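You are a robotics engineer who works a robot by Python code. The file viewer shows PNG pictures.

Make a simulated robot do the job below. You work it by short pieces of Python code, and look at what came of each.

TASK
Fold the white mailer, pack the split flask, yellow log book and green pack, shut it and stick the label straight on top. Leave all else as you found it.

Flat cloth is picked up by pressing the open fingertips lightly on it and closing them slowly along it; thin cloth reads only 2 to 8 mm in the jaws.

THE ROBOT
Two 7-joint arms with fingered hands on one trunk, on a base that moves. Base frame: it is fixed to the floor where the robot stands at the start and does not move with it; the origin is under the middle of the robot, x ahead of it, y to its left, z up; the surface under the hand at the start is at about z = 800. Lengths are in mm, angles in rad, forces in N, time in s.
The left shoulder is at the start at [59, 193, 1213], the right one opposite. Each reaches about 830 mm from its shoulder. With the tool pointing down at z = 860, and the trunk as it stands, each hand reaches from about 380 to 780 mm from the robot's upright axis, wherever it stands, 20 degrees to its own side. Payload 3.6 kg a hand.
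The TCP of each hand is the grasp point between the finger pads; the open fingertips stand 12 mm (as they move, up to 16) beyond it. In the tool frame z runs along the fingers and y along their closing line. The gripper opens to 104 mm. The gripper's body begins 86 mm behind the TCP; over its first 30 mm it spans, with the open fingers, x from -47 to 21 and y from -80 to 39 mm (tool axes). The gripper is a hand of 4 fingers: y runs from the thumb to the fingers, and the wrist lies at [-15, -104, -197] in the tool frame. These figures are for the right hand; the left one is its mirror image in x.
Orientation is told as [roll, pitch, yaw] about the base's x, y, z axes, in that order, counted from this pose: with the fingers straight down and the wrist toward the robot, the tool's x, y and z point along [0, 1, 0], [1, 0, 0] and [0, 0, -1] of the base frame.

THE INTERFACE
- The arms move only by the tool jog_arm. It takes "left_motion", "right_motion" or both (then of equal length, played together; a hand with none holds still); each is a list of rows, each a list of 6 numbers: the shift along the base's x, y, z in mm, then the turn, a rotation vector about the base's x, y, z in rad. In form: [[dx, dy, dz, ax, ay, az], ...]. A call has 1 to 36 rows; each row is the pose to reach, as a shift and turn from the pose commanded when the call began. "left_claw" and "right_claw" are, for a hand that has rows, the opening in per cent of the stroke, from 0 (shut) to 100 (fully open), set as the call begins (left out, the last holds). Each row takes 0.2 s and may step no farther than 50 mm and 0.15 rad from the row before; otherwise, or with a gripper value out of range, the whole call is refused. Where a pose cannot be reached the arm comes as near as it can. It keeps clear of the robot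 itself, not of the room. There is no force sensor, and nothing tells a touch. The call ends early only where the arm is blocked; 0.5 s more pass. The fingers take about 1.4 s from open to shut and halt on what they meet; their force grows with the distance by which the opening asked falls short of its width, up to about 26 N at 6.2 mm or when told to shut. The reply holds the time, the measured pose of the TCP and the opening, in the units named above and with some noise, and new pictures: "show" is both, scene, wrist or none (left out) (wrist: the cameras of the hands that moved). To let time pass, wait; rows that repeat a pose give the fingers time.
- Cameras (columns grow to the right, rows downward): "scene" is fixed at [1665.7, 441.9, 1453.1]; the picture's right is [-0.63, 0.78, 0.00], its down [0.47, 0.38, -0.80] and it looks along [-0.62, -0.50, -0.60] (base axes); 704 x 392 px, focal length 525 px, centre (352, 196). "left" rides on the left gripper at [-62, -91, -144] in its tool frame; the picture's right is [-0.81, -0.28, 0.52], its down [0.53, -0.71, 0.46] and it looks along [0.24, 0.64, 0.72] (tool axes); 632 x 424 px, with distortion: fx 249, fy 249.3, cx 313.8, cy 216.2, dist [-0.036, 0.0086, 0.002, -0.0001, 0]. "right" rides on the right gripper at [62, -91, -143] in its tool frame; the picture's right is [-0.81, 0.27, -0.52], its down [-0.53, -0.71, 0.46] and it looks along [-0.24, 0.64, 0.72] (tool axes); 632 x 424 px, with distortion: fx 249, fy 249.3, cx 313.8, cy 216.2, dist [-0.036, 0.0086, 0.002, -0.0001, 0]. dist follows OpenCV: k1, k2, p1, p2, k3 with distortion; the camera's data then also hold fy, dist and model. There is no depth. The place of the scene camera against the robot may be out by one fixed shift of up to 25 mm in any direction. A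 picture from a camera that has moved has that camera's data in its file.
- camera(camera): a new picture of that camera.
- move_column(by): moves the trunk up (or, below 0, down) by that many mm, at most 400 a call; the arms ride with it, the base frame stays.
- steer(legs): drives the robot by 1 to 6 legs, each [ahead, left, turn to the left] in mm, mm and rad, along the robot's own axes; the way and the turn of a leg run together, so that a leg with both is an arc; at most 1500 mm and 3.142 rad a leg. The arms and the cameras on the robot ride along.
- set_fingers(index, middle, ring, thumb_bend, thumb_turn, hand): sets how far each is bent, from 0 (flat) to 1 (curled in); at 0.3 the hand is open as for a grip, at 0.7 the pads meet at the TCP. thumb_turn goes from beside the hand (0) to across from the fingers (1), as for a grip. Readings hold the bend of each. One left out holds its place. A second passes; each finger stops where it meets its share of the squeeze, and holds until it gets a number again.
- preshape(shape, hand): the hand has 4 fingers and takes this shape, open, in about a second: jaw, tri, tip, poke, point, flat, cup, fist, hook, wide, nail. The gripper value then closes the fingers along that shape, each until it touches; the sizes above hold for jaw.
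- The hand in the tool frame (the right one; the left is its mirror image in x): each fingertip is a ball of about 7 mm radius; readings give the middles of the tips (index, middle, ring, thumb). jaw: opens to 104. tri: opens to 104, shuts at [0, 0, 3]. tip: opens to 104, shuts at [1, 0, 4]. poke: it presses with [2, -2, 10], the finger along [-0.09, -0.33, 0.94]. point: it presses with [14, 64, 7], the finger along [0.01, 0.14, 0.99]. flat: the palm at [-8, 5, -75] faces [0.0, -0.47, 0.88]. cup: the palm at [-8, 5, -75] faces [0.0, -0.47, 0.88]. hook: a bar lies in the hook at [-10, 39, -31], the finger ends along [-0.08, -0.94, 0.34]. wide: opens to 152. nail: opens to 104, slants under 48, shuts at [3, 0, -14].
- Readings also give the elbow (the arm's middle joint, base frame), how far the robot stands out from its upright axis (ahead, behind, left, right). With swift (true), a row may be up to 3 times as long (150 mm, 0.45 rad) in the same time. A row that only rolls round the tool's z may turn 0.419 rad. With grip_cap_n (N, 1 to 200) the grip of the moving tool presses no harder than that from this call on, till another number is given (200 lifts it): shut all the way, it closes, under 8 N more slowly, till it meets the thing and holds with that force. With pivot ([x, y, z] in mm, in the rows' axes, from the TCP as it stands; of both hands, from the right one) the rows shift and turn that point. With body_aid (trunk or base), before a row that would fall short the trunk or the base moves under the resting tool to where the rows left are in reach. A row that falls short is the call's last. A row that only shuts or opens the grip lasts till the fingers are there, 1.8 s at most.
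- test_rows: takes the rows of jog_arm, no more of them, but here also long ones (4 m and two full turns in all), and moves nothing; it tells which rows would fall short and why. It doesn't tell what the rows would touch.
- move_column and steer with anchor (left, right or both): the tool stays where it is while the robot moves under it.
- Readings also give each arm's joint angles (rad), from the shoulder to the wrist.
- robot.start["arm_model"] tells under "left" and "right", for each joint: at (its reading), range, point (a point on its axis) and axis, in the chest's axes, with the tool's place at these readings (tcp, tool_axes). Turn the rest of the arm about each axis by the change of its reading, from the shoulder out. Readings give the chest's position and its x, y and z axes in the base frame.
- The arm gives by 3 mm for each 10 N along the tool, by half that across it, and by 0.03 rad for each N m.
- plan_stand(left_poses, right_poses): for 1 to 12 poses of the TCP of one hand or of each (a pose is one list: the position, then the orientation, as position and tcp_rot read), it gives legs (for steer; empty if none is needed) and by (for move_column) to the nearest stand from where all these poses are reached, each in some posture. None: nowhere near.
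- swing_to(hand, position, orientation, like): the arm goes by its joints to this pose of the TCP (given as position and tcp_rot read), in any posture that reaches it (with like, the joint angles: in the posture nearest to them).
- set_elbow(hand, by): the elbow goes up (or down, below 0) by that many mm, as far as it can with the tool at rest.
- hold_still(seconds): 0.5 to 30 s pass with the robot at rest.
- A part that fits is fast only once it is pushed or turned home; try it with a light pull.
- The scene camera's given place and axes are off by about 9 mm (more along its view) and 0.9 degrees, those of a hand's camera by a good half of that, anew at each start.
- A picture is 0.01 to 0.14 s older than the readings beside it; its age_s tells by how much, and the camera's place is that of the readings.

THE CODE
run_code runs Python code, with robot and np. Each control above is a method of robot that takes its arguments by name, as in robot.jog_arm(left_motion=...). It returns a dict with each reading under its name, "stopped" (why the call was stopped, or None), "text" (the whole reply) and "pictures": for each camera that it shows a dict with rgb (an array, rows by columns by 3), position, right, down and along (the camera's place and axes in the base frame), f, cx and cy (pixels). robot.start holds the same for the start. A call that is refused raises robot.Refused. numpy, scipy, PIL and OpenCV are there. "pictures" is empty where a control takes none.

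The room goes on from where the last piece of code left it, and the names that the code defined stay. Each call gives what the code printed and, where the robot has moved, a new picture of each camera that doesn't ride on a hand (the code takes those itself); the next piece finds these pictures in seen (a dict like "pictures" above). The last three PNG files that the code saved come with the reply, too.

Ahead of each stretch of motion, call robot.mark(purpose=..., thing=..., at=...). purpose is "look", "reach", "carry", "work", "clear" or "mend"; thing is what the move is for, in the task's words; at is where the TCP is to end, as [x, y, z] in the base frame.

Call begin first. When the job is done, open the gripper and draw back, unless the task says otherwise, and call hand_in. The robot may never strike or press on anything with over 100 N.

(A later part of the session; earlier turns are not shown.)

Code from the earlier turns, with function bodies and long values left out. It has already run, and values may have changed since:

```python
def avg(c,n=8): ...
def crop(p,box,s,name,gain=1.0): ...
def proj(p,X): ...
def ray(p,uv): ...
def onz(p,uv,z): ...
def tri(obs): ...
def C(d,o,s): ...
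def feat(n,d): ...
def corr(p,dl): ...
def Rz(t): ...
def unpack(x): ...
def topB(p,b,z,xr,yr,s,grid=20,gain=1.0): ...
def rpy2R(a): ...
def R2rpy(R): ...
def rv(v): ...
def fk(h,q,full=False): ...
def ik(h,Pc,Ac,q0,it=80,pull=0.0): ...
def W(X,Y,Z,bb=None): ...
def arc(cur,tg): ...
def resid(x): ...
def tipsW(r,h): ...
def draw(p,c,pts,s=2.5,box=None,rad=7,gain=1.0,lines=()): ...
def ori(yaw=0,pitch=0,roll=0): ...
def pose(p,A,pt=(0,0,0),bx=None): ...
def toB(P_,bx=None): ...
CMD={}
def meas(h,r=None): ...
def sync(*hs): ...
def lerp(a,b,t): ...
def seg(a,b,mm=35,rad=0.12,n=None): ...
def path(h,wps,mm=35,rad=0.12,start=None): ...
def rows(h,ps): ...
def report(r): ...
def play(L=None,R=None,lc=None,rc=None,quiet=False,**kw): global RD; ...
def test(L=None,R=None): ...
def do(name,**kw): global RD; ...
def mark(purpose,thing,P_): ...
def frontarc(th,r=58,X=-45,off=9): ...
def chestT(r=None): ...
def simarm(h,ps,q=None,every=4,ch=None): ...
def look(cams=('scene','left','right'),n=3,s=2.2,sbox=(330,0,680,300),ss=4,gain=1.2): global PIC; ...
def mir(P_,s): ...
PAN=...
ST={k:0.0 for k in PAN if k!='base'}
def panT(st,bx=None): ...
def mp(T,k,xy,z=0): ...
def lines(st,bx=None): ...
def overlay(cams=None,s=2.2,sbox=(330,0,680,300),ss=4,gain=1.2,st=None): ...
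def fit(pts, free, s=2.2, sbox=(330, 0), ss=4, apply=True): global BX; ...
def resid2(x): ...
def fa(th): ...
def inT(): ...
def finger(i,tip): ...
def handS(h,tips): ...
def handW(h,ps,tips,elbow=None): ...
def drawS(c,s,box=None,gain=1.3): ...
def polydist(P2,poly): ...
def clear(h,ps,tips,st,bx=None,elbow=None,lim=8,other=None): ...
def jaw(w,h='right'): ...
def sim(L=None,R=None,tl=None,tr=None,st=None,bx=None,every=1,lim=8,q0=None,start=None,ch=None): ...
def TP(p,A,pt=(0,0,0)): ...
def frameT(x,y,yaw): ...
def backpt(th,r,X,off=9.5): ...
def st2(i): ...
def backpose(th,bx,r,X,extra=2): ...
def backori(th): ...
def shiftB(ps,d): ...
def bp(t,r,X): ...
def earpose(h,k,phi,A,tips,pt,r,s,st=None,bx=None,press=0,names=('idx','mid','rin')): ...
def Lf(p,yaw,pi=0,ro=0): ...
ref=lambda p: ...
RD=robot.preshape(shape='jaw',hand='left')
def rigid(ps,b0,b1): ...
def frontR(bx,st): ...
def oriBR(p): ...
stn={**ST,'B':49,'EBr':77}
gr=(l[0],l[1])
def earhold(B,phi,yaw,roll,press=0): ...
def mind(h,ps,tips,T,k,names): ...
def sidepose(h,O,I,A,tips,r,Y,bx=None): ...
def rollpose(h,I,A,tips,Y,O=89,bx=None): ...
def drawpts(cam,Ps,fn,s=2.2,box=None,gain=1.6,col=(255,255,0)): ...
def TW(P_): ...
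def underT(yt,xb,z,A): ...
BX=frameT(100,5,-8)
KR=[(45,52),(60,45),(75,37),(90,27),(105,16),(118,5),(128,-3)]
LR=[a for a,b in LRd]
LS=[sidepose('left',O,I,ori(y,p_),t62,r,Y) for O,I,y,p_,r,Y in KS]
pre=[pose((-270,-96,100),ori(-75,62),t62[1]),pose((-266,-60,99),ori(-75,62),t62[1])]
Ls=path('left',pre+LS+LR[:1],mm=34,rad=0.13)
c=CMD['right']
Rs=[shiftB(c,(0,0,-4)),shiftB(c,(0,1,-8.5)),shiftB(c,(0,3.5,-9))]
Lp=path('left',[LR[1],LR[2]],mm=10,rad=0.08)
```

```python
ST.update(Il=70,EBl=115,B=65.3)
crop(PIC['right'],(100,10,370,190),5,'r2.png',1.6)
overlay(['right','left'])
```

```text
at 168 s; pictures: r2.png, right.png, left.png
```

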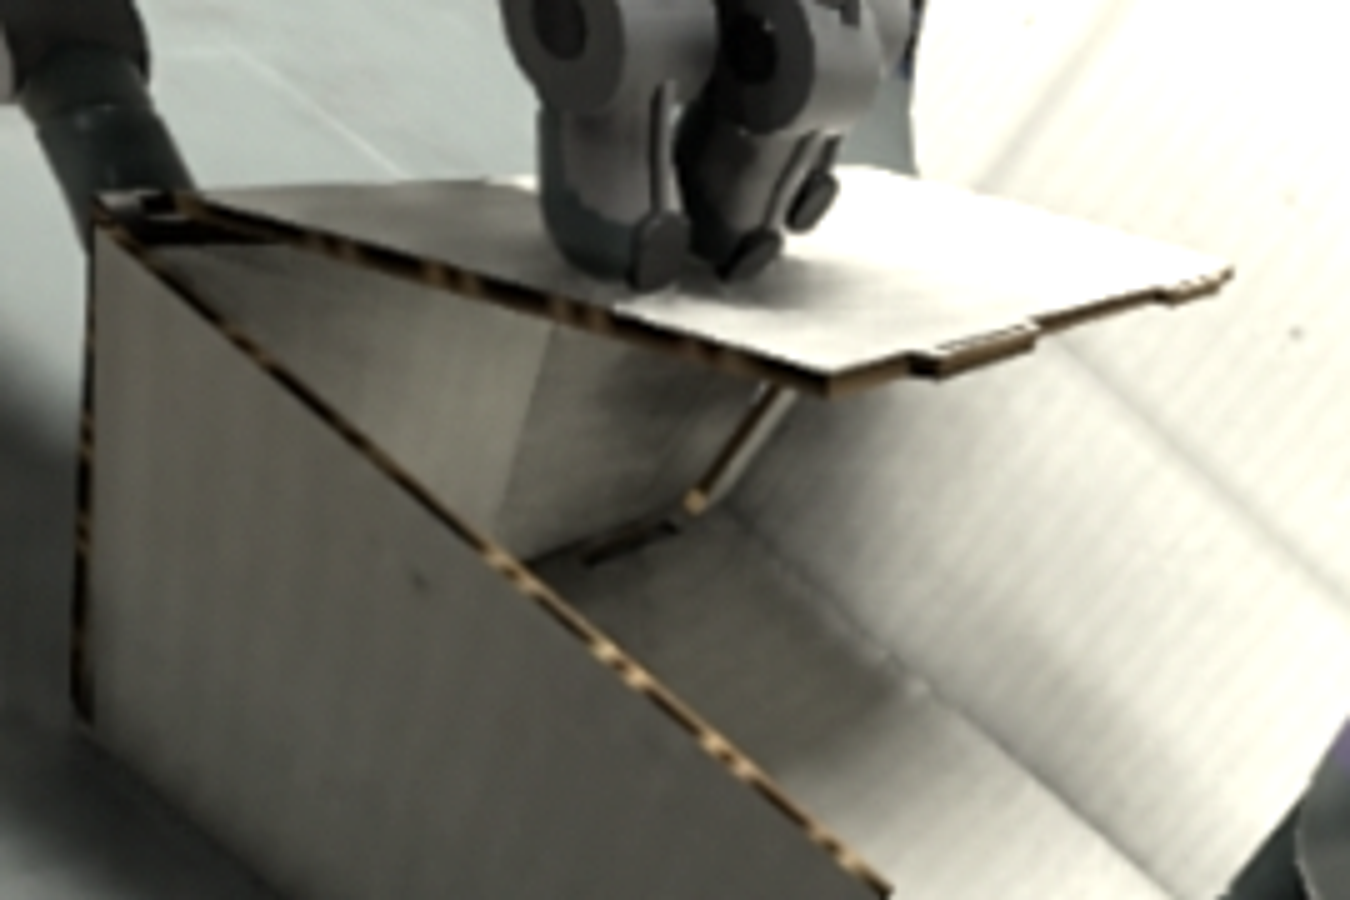

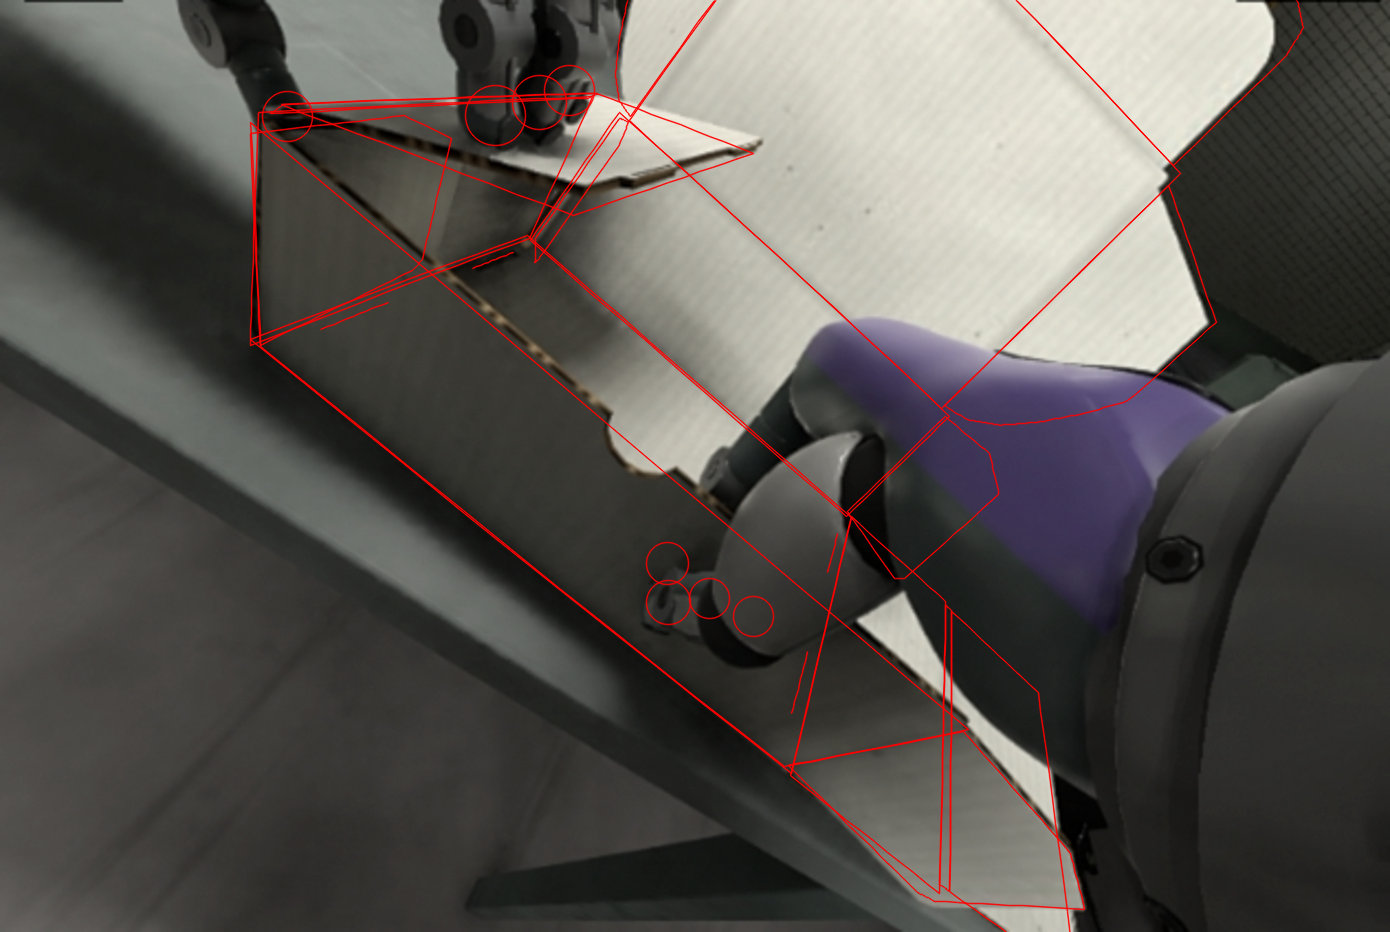

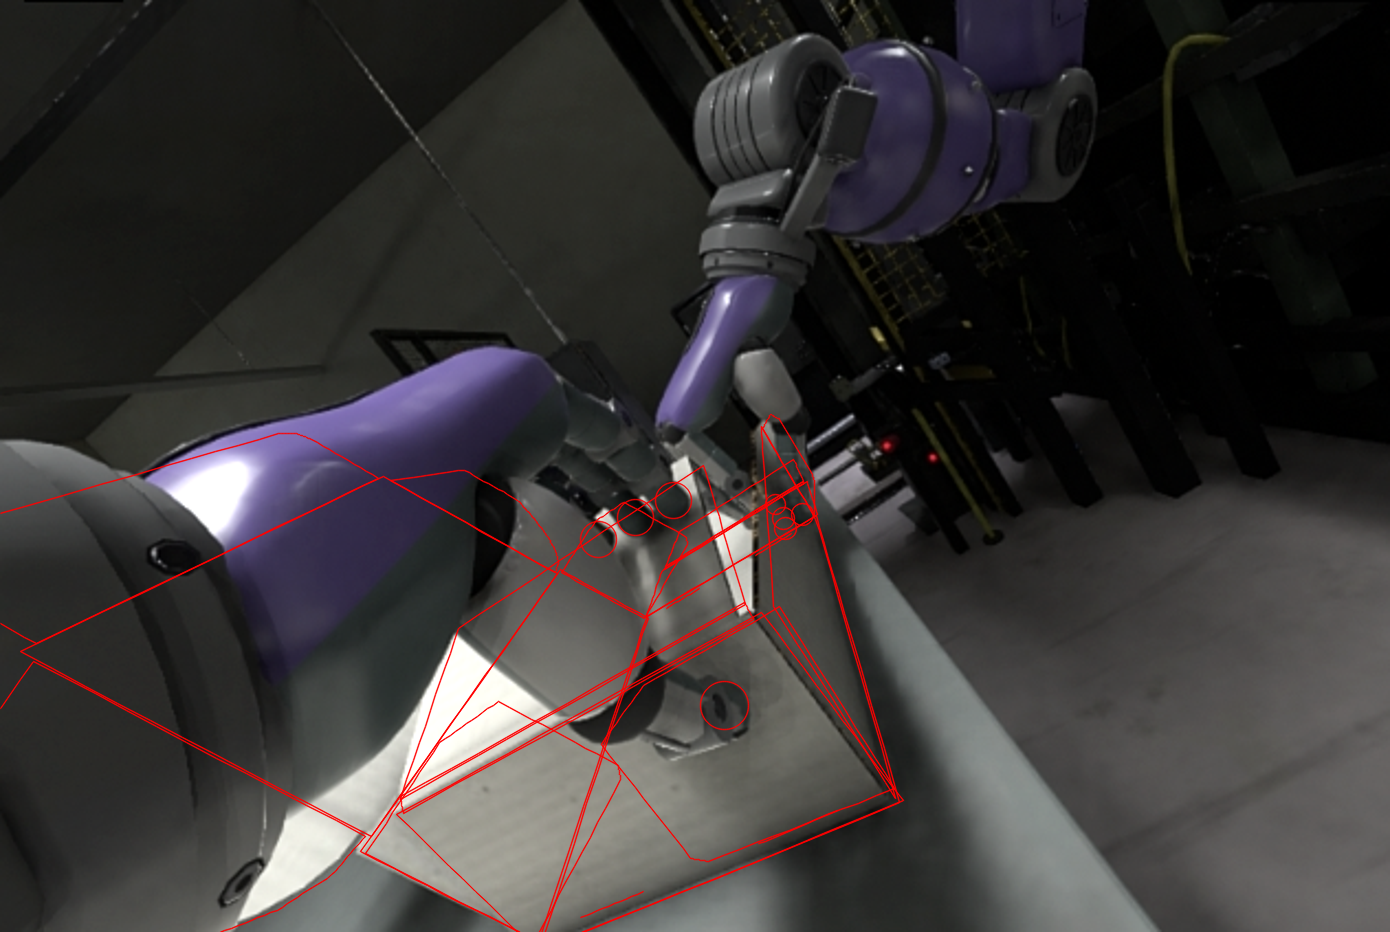

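```python
pts=[('right','Il',(-297.5,-75.8),(585,189)),('right','Il',(-297.5,75.8),(760,143)),('right','EBl',(-200.8,89),(526,243)),
('right','F',(-123.2,-164.8),(264,122)),('right','F',(-123.2,-82),(259,342)),('right','F',(123.2,-82),(790,772)),('right','F',(123.2,-164.8),(967,719)),('right','L',(116.5,325),(1165,172)),
('left','Ol',(-126.3,-83),(886,799)),('left','Ol',(-210,-83),(751,613)),('left','Ol',(-210,83),(399,808)),('left','Il',(-297.5,-75.8),(688,457)),('left','B',(-123.2,165),(359,848)),
('scene','L',(116.5,325),(762,143)),('scene','L',(-116.5,325),(445,226))]
st,bx=fit(pts,['x','y','yaw','Il','Ol','EBl','F','B'],apply=True)
print(inT())
T=panT(ST)
for xy in [(-175.1,159.5),(-200.8,146.8),(-200.8,89),(-123.2,163)]: print(xy,toB(mp(T,'EBl',xy)).round(1))
for xy in [(-210,79),(-215.8,79.5),(-297.5,75.8)]: print(xy,toB(mp(T,'Il' if xy[0]<-211 else 'Ol',xy)).round(1))
overlay(['right','left'])
print(gr,stn)
```

```text
{'x': 0.2, 'y': 1.3, 'yaw': -0.1, 'Il': 64.4, 'Ol': 91.1, 'EBl': 108.4, 'F': 87.4, 'B': 63.9} res [0.4 1.8 1.2 0.6 3.1 4.3 1.  3.9 6.2 3.1 1.7 2.  3.1 1.  0.5]
box in table frame [86.1  5.6  0. ] -6.1
None
(-175.1, 159.5) [-105.6   72.2   92.3]
(-200.8, 146.8) [-97.5  44.7  91.6]
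(-200.8, 89) [-97.5  19.3  39.7]
(-123.2, 163) [-122.   118.    73.8]
(-210, 79) [-123.5   79.    84.9]
(-215.8, 79.5) [-121.    79.5   88.6]
(-297.5, 75.8) [-46.7  75.8 122.5]
(np.float64(180.15856286989836), np.float64(118.80175249689836)) {'F': np.float64(83.20220324662408), 'B': 49, 'L': np.float64(-2.0784276594383924), 'T': np.float64(0.856324897122879), 'EBr': 77, 'EFr': np.float64(-7.014649466302585), 'Or': np.float64(-0.3280395362061896), 'Gr': 0.0, 'Ir': 0.0, 'Wr': 0.0, 'EBl': np.float64(77.40814302385384), 'EFl': np.float64(86.95623301577808), 'Ol': 0, 'Gl': 0.0, 'Il': 0.0, 'Wl': np.float64(-33.538085921635286), 'tx': 0, 'ty': 0, 'dz': 0}
at 168 s; pictures: right.png, left.png
```

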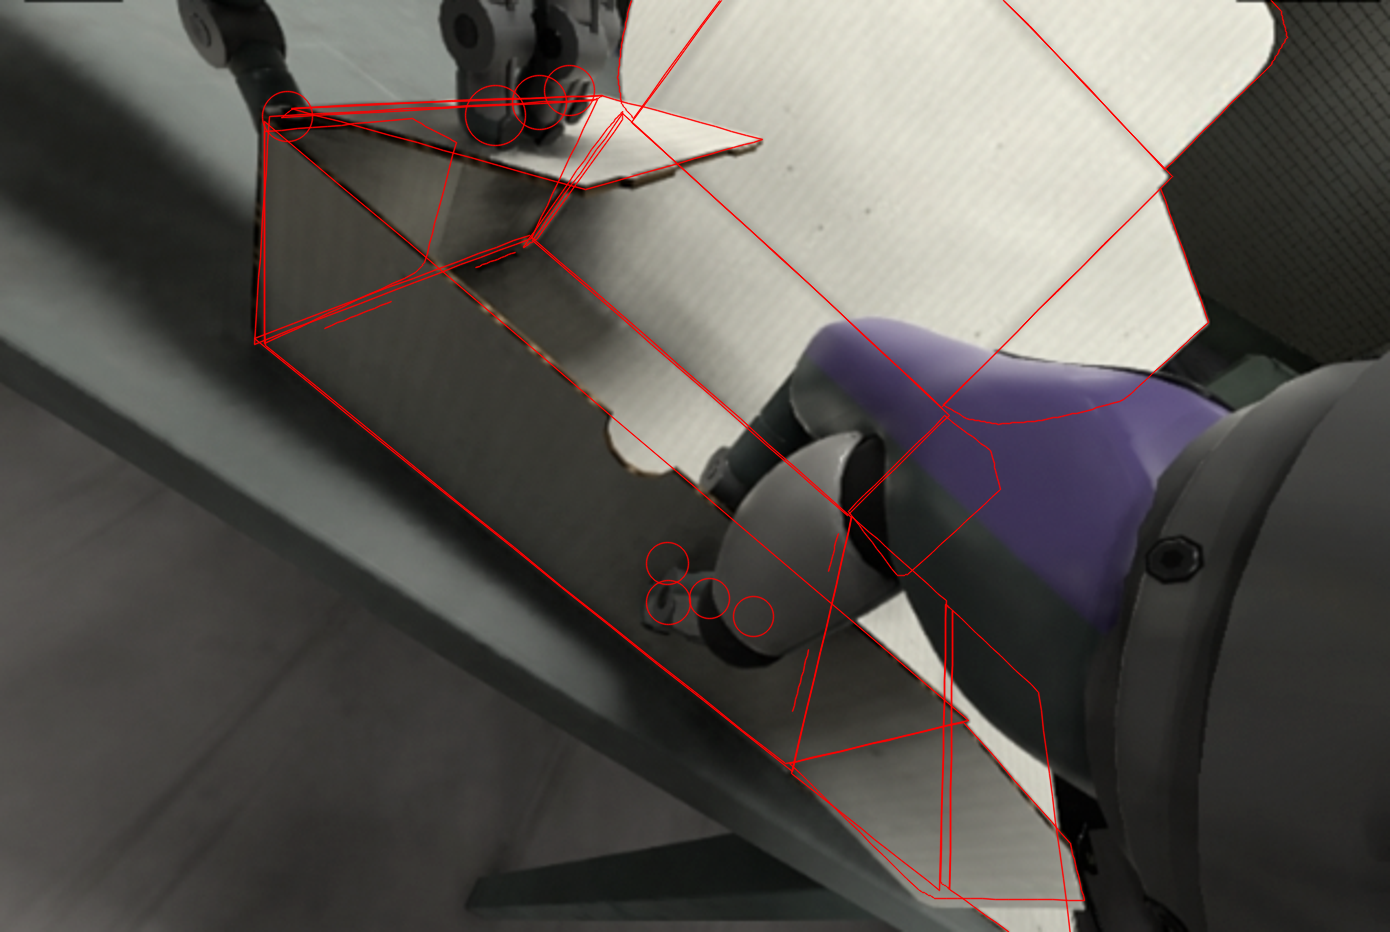

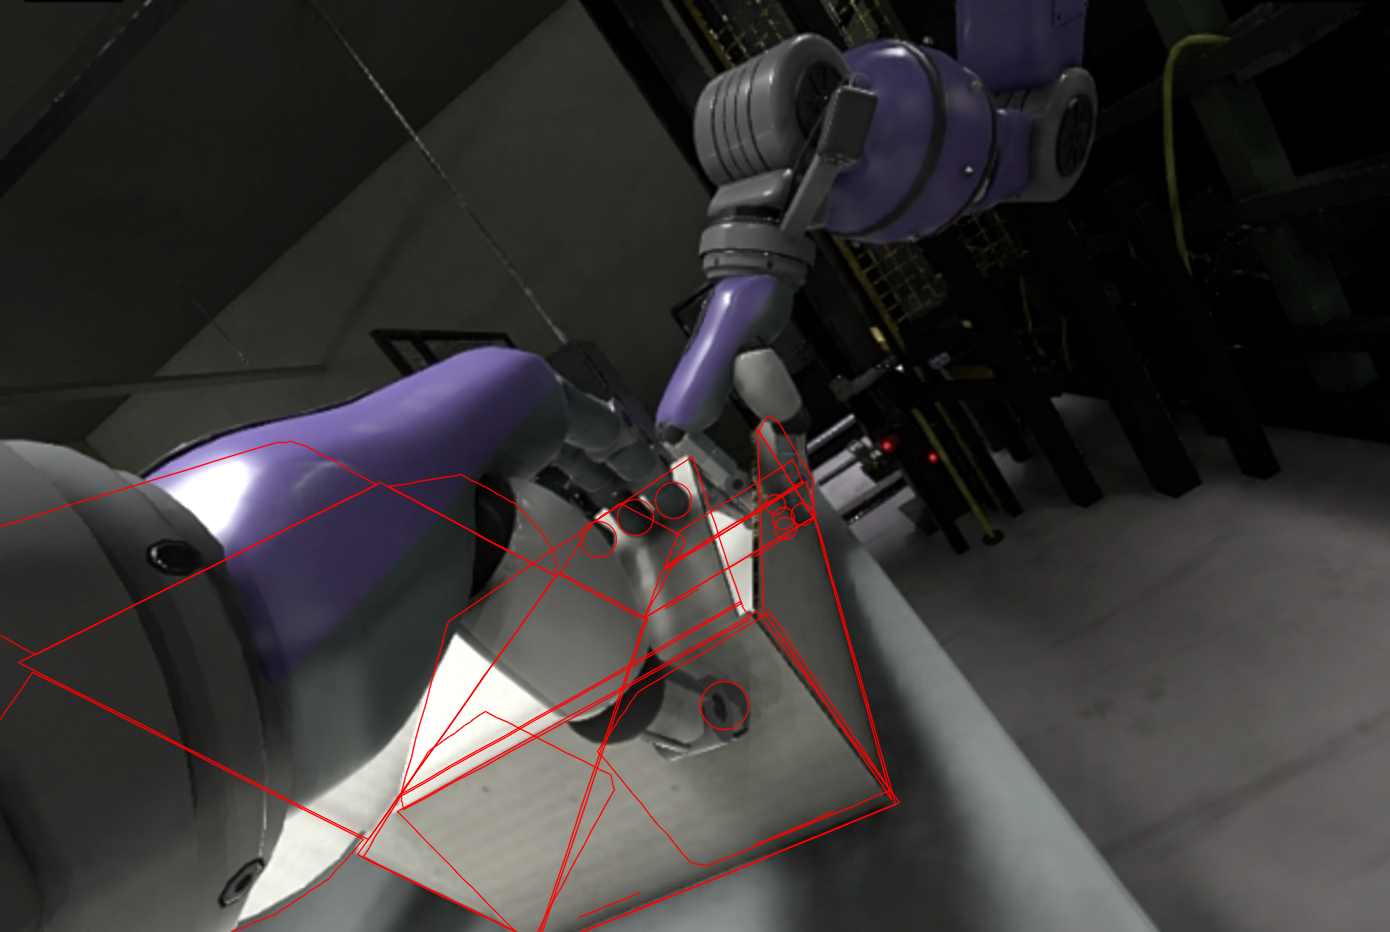

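```python
stn=dict(ST)
c0=CMD['right']; print(toB(c0[0]).round(1), (Rz(BX[3]).T@c0[1]).round(2))
G0=earhold(64,79,98,-14)
up=pose((45,-76,112),ori(12,0,-2))
mid=pose((95,-30,135),ori(60,0,-10))
pre=(G0[0]-G0[1][:,2]*62,G0[1])
Rp=path('right',[up+(22,),mid,pre,G0+(20,)],mm=35,rad=0.14)
t45=jaw(45,'right')
print(len(Rp)); q=sim(R=Rp,tr=t45,lim=10)
test(R=Rp)
arcR=[earhold(B,ph,98,ro) for B,ph,ro in [(69,80,-17),(74,81,-20),(79,82,-23),(83,82,-26),(87,82,-28)]]
sim(R=arcR,tr=jaw(0,'right'),st=lambda i:{**ST,'B':[69,74,79,83,87][i],'EBr':82},q0=q,lim=12)
for p in arcR: print(toB(p[0]).round(1))
```

```text
[ 40.2 -78.7  38.5] [[-0.98 -0.19 -0.02]
 [-0.19  0.98  0.09]
 [ 0.    0.09 -1.  ]]
20
0  R q4=2.2 q6=-1.4 {}
1  R q4=2.2 q6=-1.5 {}
2  R q4=2.2 q6=-1.6 {}
3  R q4=2.2 q6=-1.7 {}
4  R q4=2.2 q6=-1.6 {}
5  R q4=2.2 q6=-1.6 {}
6  R q4=2.1 q6=-1.5 {}
7  R q4=2.1 q6=-1.5 {}
8  R q4=2.1 q6=-1.4 {}
9  R q4=2.0 q6=-1.4 {}
10  R q4=2.0 q6=-1.4 {}
11  R q4=1.9 q6=-1.3 {}
12  R q4=1.7 q6=-1.3 {}
13  R q4=1.6 q6=-1.4 {}
14  R q4=1.5 q6=-1.4 {}
15  R q4=1.3 q6=-1.5 {}
16  R q4=1.3 q6=-1.5 {}
17  R q4=1.2 q6=-1.5 {}
18  R q4=1.2 q6=-1.4 {}
19  R q4=1.1 q6=-1.4 {}
test: every row is in reach
right fingertips at the last pose, as now bent (base frame): [[560.0, 139.0, 853.0], [555.0, 122.0, 857.0], [550.0, 110.0, 866.0], [547.0, 137.0, 855.0]]
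0  R q4=1.2 q6=-1.4 {EBr: idx6:-4i}
1  R q4=1.3 q6=-1.3 {EBr: idx6:-3i}
2  R q4=1.4 q6=-1.2 {EBr: idx6:-2i}
3  R q4=1.4 q6=-1.2 {EBr: idx6:-2i}
4  R q4=1.5 q6=-1.2 {EBr: idx6:-2i}
[133.   42.8  55.7]
[132.1  38.1  52.1]
[131.1  33.6  48.1]
[131.1  30.5  44.7]
[131.1  27.6  41. ]
at 168 s; pictures: scene
```

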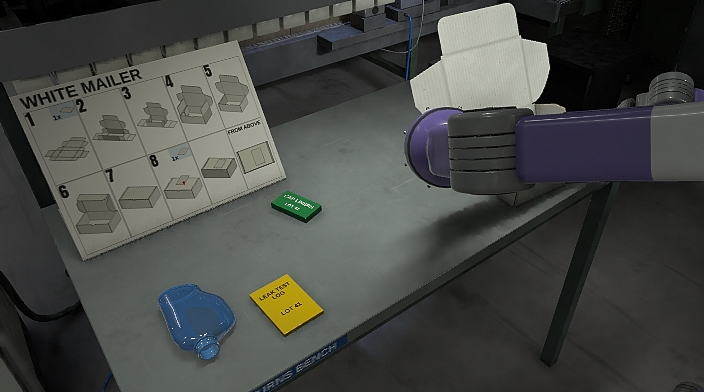

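```python
Rp=path('right',[shiftB(CMD['right'],(0,0,9)) if False else (CMD['right'][0]+[0,0,9],CMD['right'][1]),up+(24,),mid,pre,G0+(20,)],mm=35,rad=0.14)
mark('reach','white mailer right back ear',G0)
play(R=Rp,rc=43)
look(); overlay(['right','left'])
```

```text
left tcp [-110.3  -63.    96.5] err [-0.4 -1.6  2. ] [ 0. -4.  2.] w 62.5 bend [0.46, 0.46, 0.46, 0.46, 0.99] elbow [-425. -278.  333.]
   tips [[-77.5, -68.0, 116.2], [-77.8, -51.3, 116.0], [-79.8, -35.0, 120.2], [-139.6, -64.1, 71.3]] q [ 1.72  0.65 -1.88  1.28 -0.04  0.91  1.13]
right tcp [133.   45.9  58.8] err [-1.  -1.9 -0. ] [-1. -0.  4.] w 45.2 bend [0.53, 0.53, 0.52, 0.53, 1.0] elbow [ 291. -253.  239.]
   tips [[104.7, 37.1, 53.2], [102.9, 52.9, 57.6], [99.8, 67.5, 64.8], [162.6, 51.1, 55.8]] q [ 1.17  0.6  -0.5   1.17  1.4  -1.42 -1.55]
t 172.8 stopped None chest [ -40. -510.  422.] {"right joints allow a turn about the tool's z of": [4.887, -1.745]}
at 173 s; pictures: scene, scene.png, right.png, left.png
```

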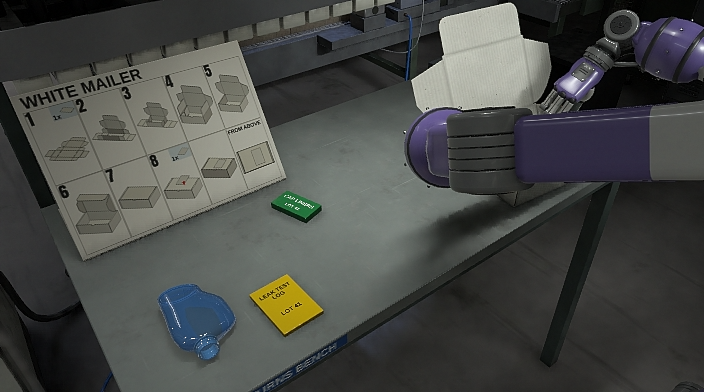

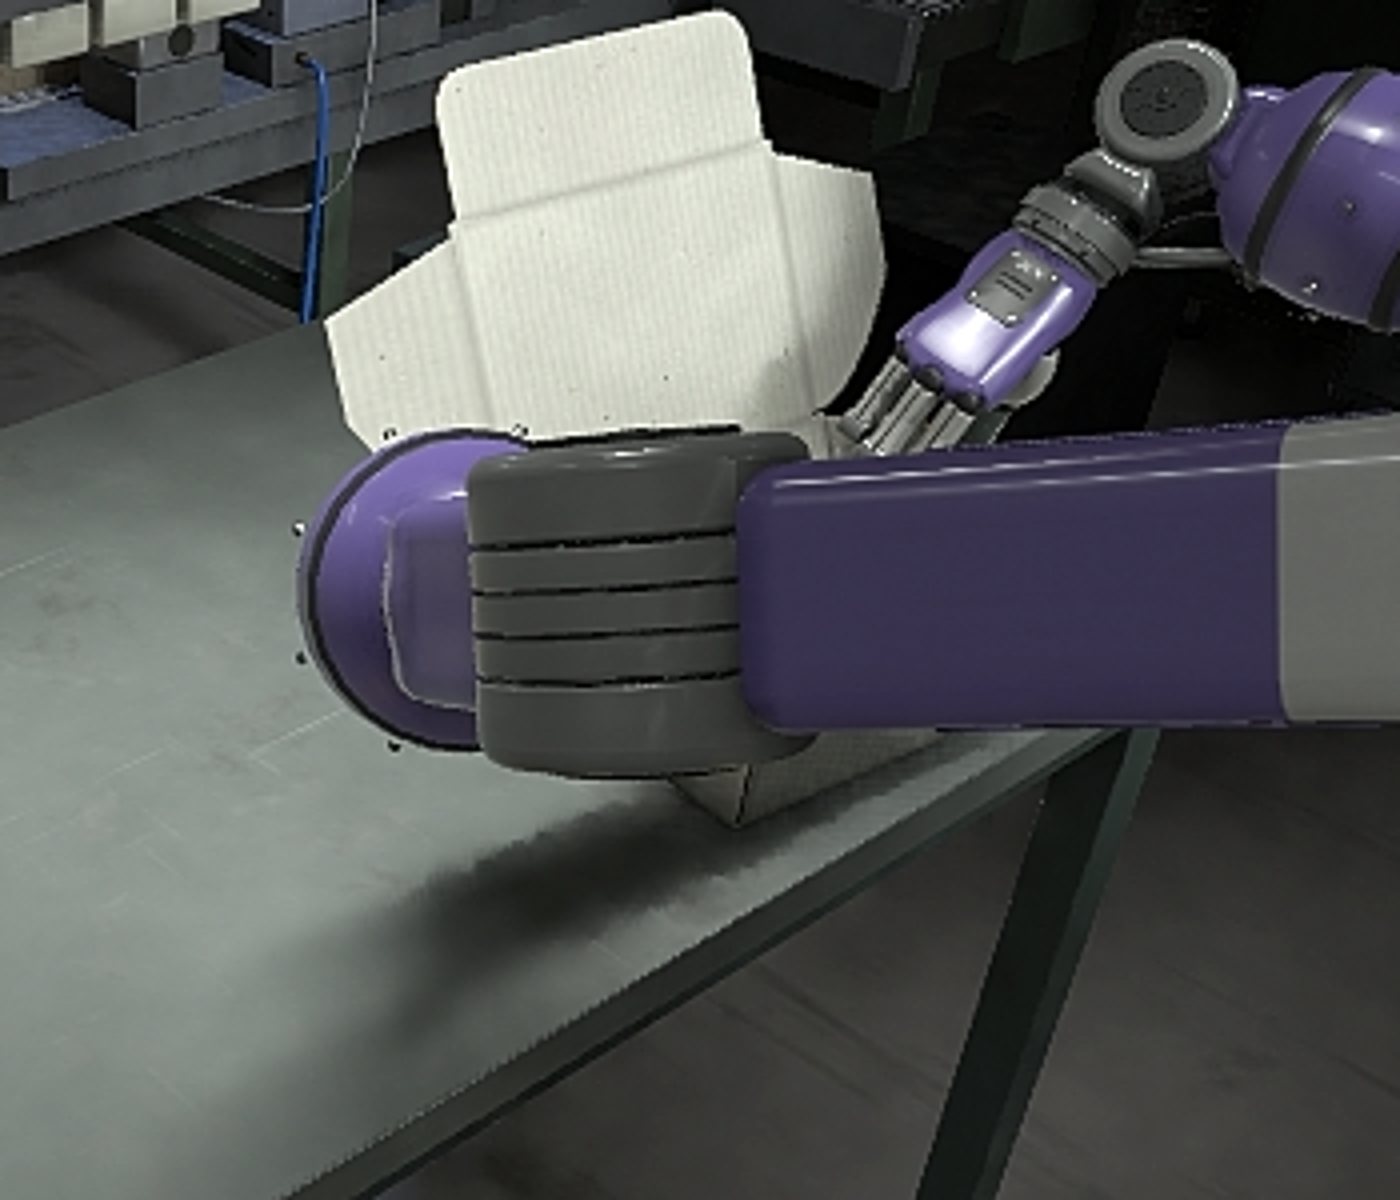

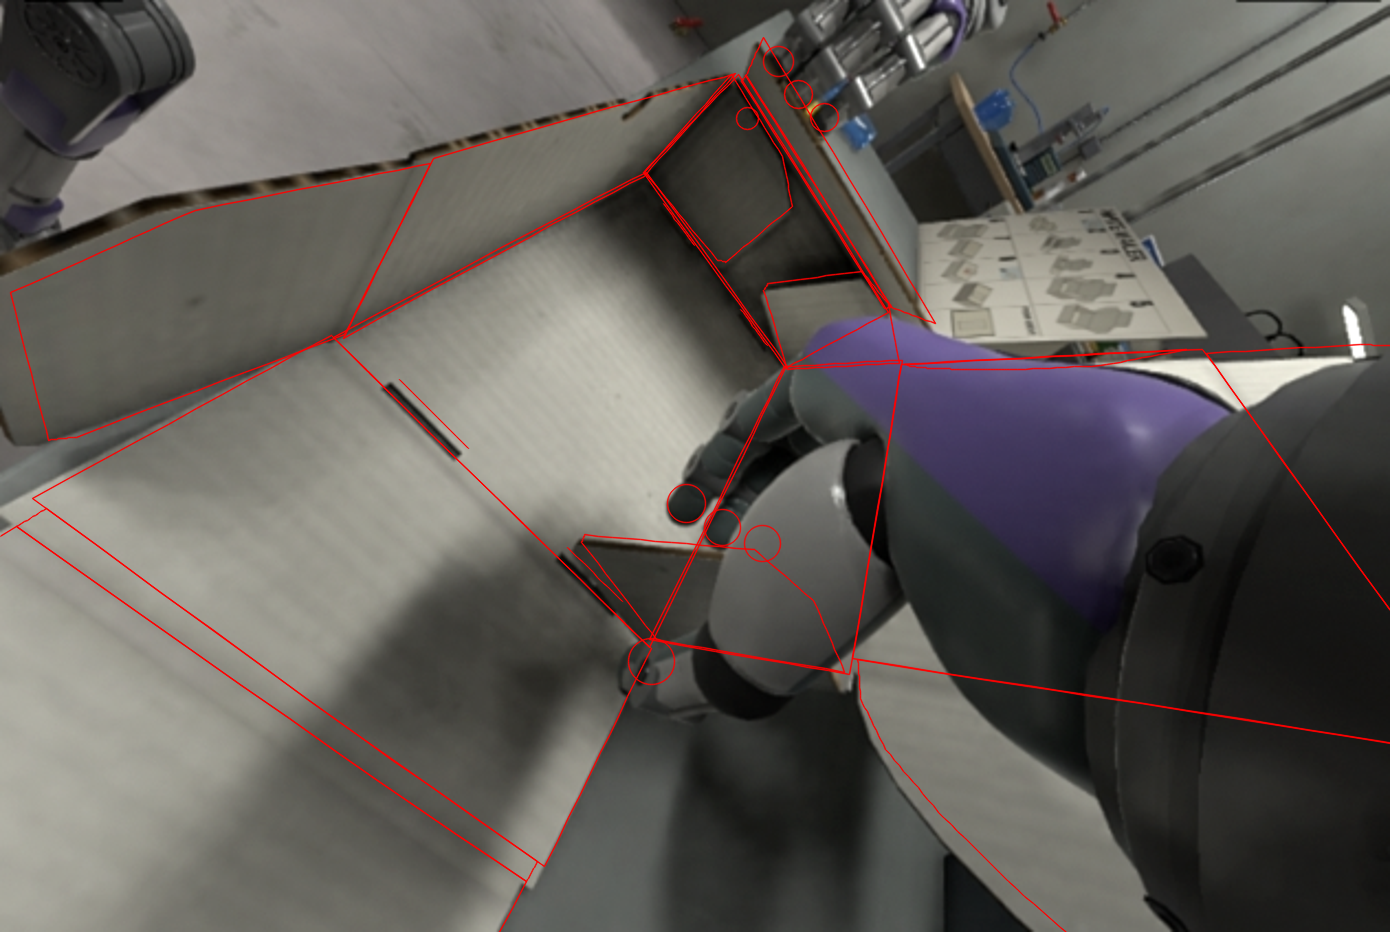

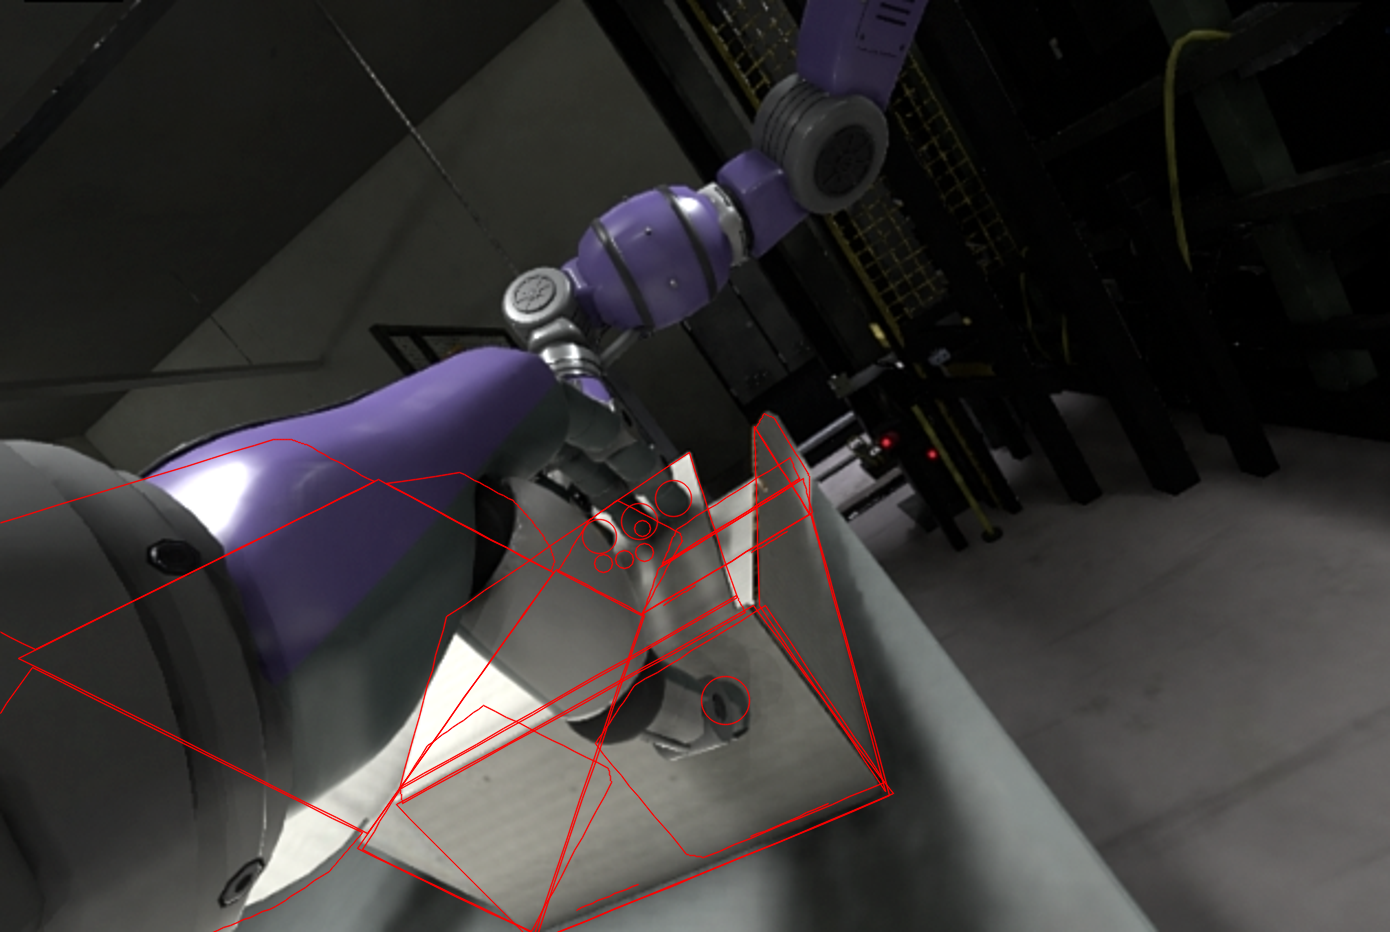

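```python
BX[:3]+=Rz(BX[3])[:,0]*2.0
arcR=[earhold(B,ph,98,ro,pr) for B,ph,ro,pr in [(69,80,-17,1),(74,81,-20,2),(79,82,-23,2),(83,82,-26,2),(87,82,-28,2)]]
mark('work','white mailer back wall',arcR[-1])
play(R=[earhold(64,79,98,-14)],rc=0,quiet=True)
print(RD['time'],RD['right_gripper_width'],RD['right_bend'])
play(R=arcR)
ST.update(B=86,EBr=82,EBl=92)
look(); overlay(['right','left'])
```

```text
173.5 35.0 [0.57, 0.58, 0.58, 0.55, 1.0]
left tcp [-112.3  -62.9   96.3] err [-0.5 -1.5  1.8] [ 0. -4.  4.] w 63.0 bend [0.46, 0.45, 0.46, 0.46, 0.99] elbow [-429. -277.  331.]
   tips [[-79.5, -67.9, 116.0], [-78.9, -51.5, 117.2], [-81.9, -34.8, 120.0], [-141.6, -64.0, 71.1]] q [ 1.72  0.65 -1.88  1.28 -0.04  0.91  1.13]
right tcp [131.4  27.8  38.9] err [ 0.3  0.2 -0.1] [-2. -4. -0.] w 0.0 bend [0.71, 0.71, 0.71, 0.7, 1.0] elbow [ 319. -315.  206.]
   tips [[126.4, 25.2, 34.8], [126.0, 38.6, 40.6], [124.4, 52.0, 51.9], [137.8, 29.5, 37.9]] q [ 0.89  0.69 -0.4   1.46  1.37 -1.17 -1.62]
t 175.2 stopped None chest [ -42. -510.  422.] {"right joints allow a turn about the tool's z of": [1.92, -3.316]}
at 175 s; pictures: scene, scene.png, right.png, left.png
```

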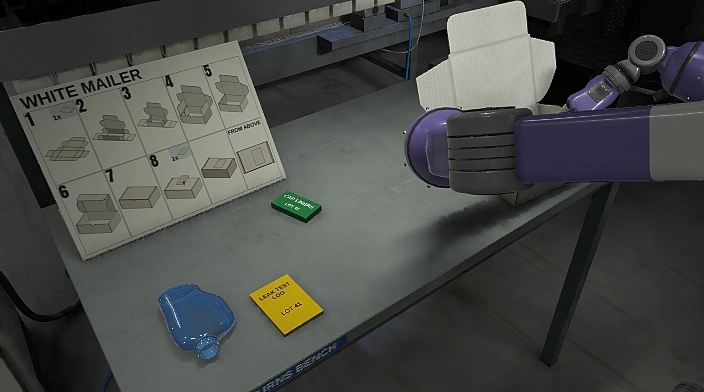

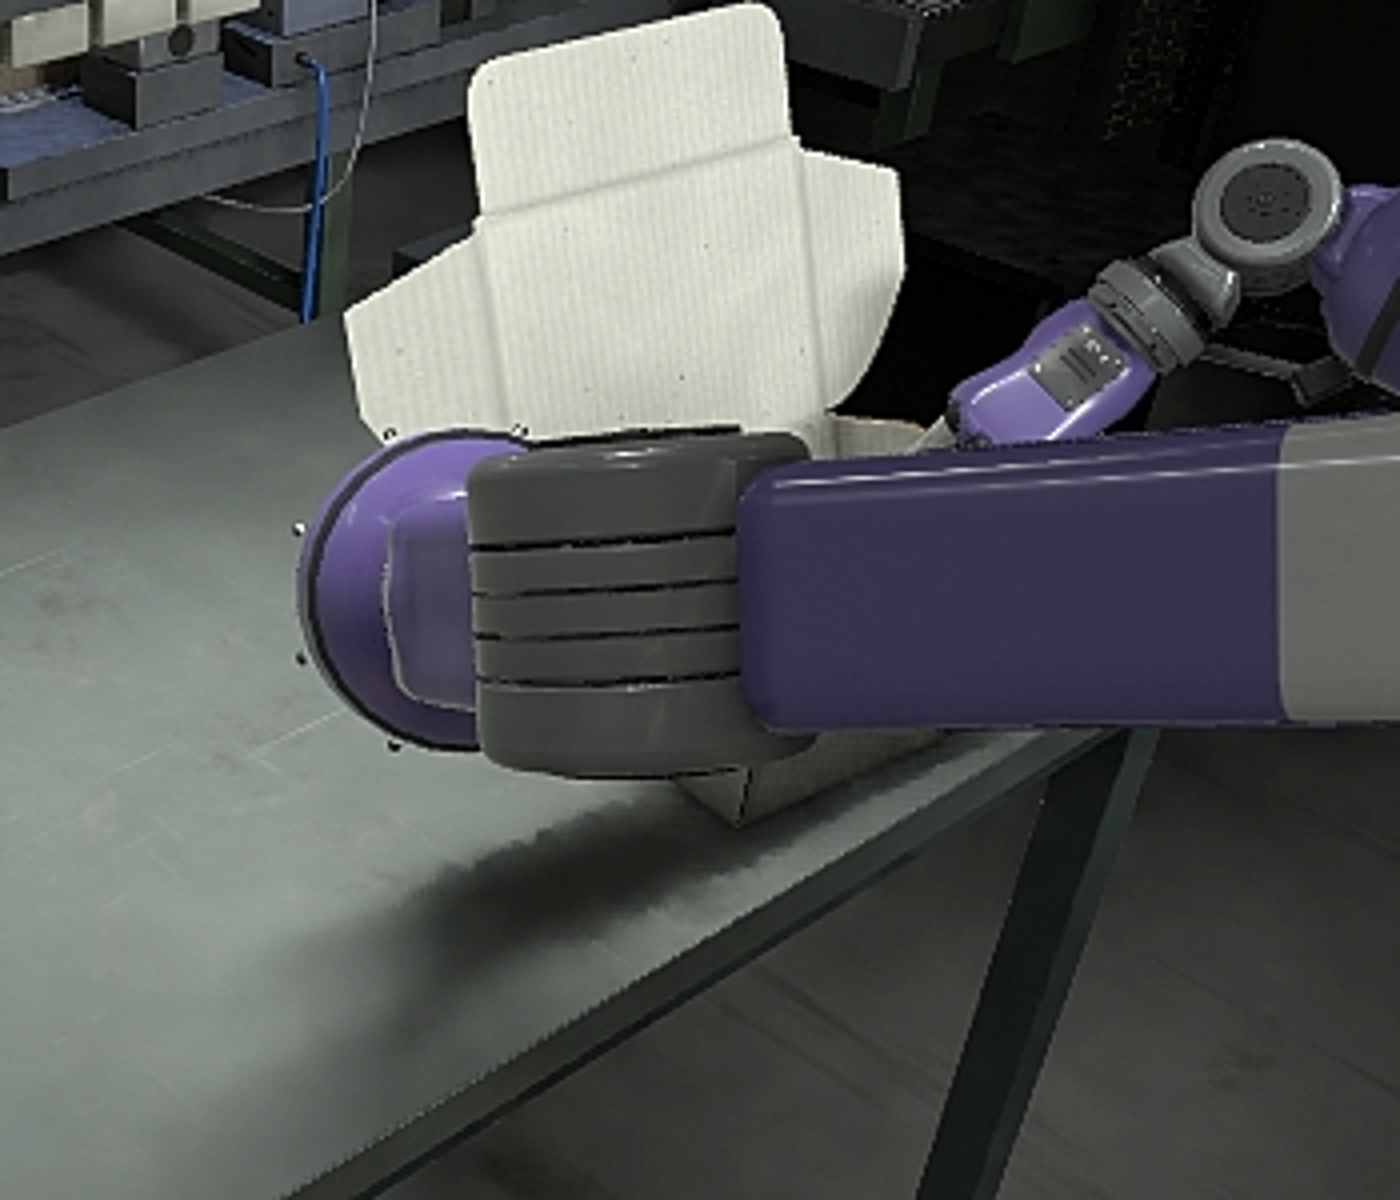

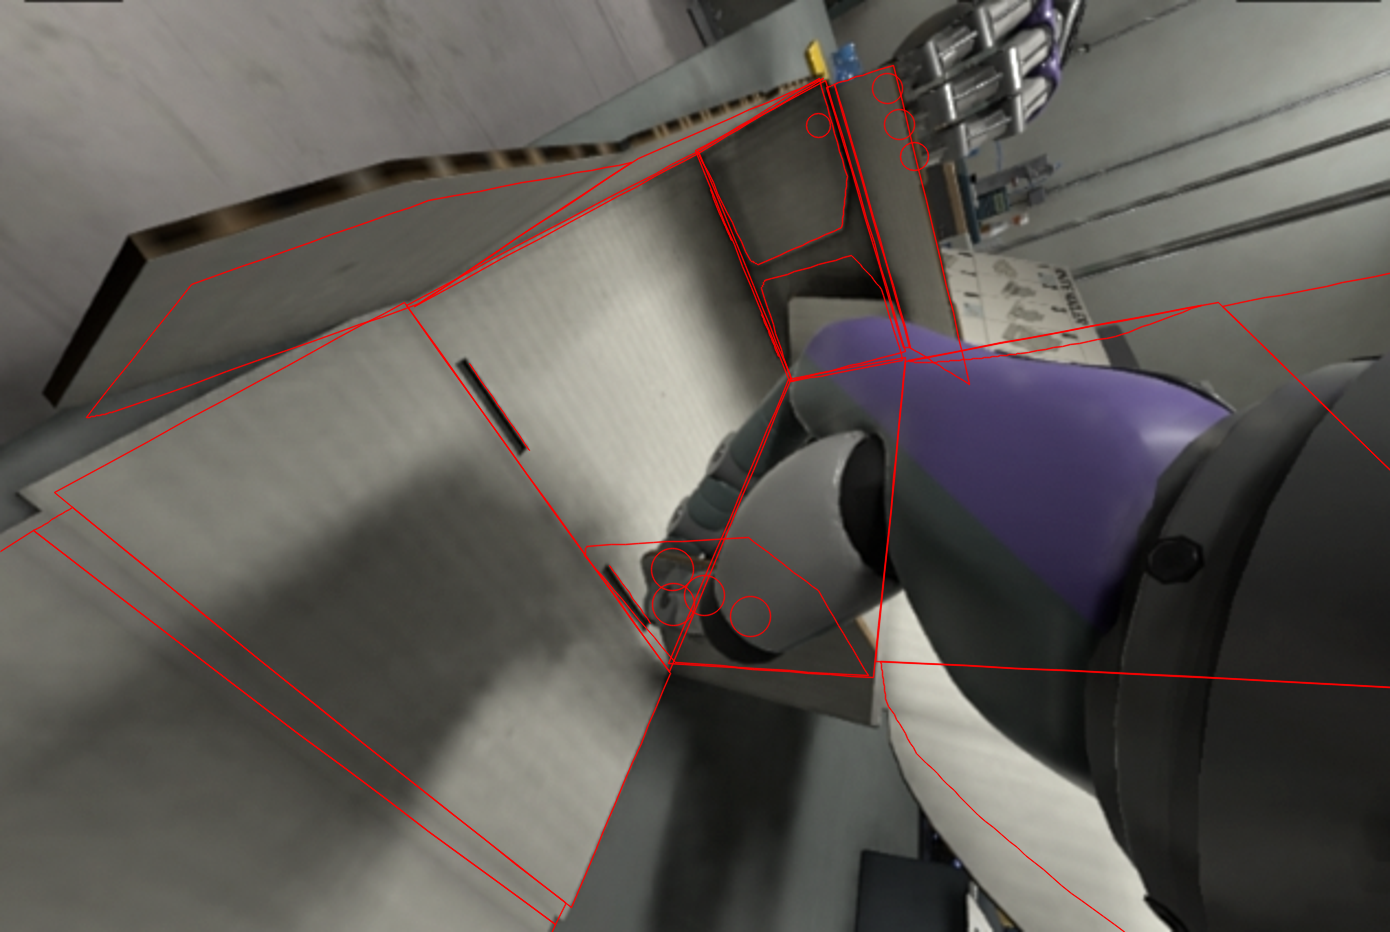

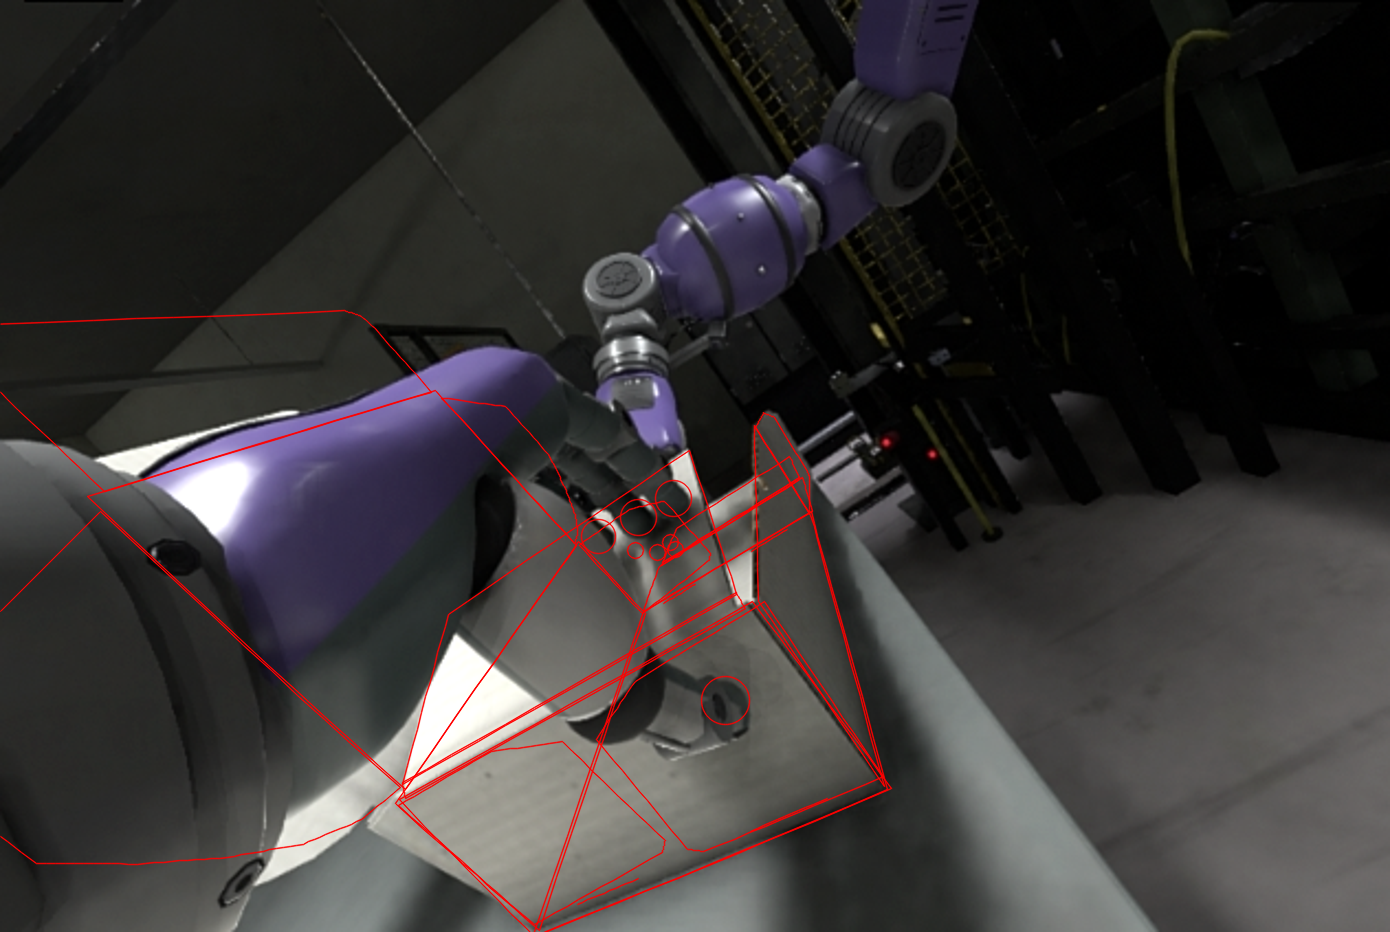

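```python
ST.update(B=71,EBr=84,EBl=108)
pts=[('right','EBl',(-200.8,89),(790,297)),('right','B',(123.2,165),(878,718)),('right','B',(123.2,82),(668,665)),('right','F',(123.2,-82),(408,305)),('right','Or',(210,-83),(20,492)),('right','F',(-123.2,-82),(699,153)),('right','Il',(-297.5,-75.8),(893,66)),
('left','Ol',(-126.3,-83),(886,788)),('left','Ol',(-210,-83),(751,605)),('left','Ol',(-210,83),(401,800)),('left','Il',(-297.5,-75.8),(688,451)),('left','B',(-123.2,165),(370,824)),
('scene','L',(116.5,325),(796,140)),('scene','L',(-116.5,325),(478,220))]
st,bx=fit(pts,['x','y','yaw','Il','Ol','EBl','B'],apply=True)
inT()
overlay(['right','left'])
T=panT(ST); p=meas('right',RD)[0]; l=(p-T['EBr'][1])@T['EBr'][0]; print(l)
```

```text
{'x': 2.7, 'y': -0.4, 'yaw': -0.5, 'Il': 66.5, 'Ol': 89.1, 'EBl': 106.6, 'B': 69.4} res [0.9 2.4 2.  0.6 4.2 2.3 0.5 2.1 0.4 1.1 0.5 0.5 2.7 0.3]
box in table frame [90.7  4.8  0. ] -6.6
[186.08  98.66   0.05]
at 175 s; pictures: right.png, left.png
```

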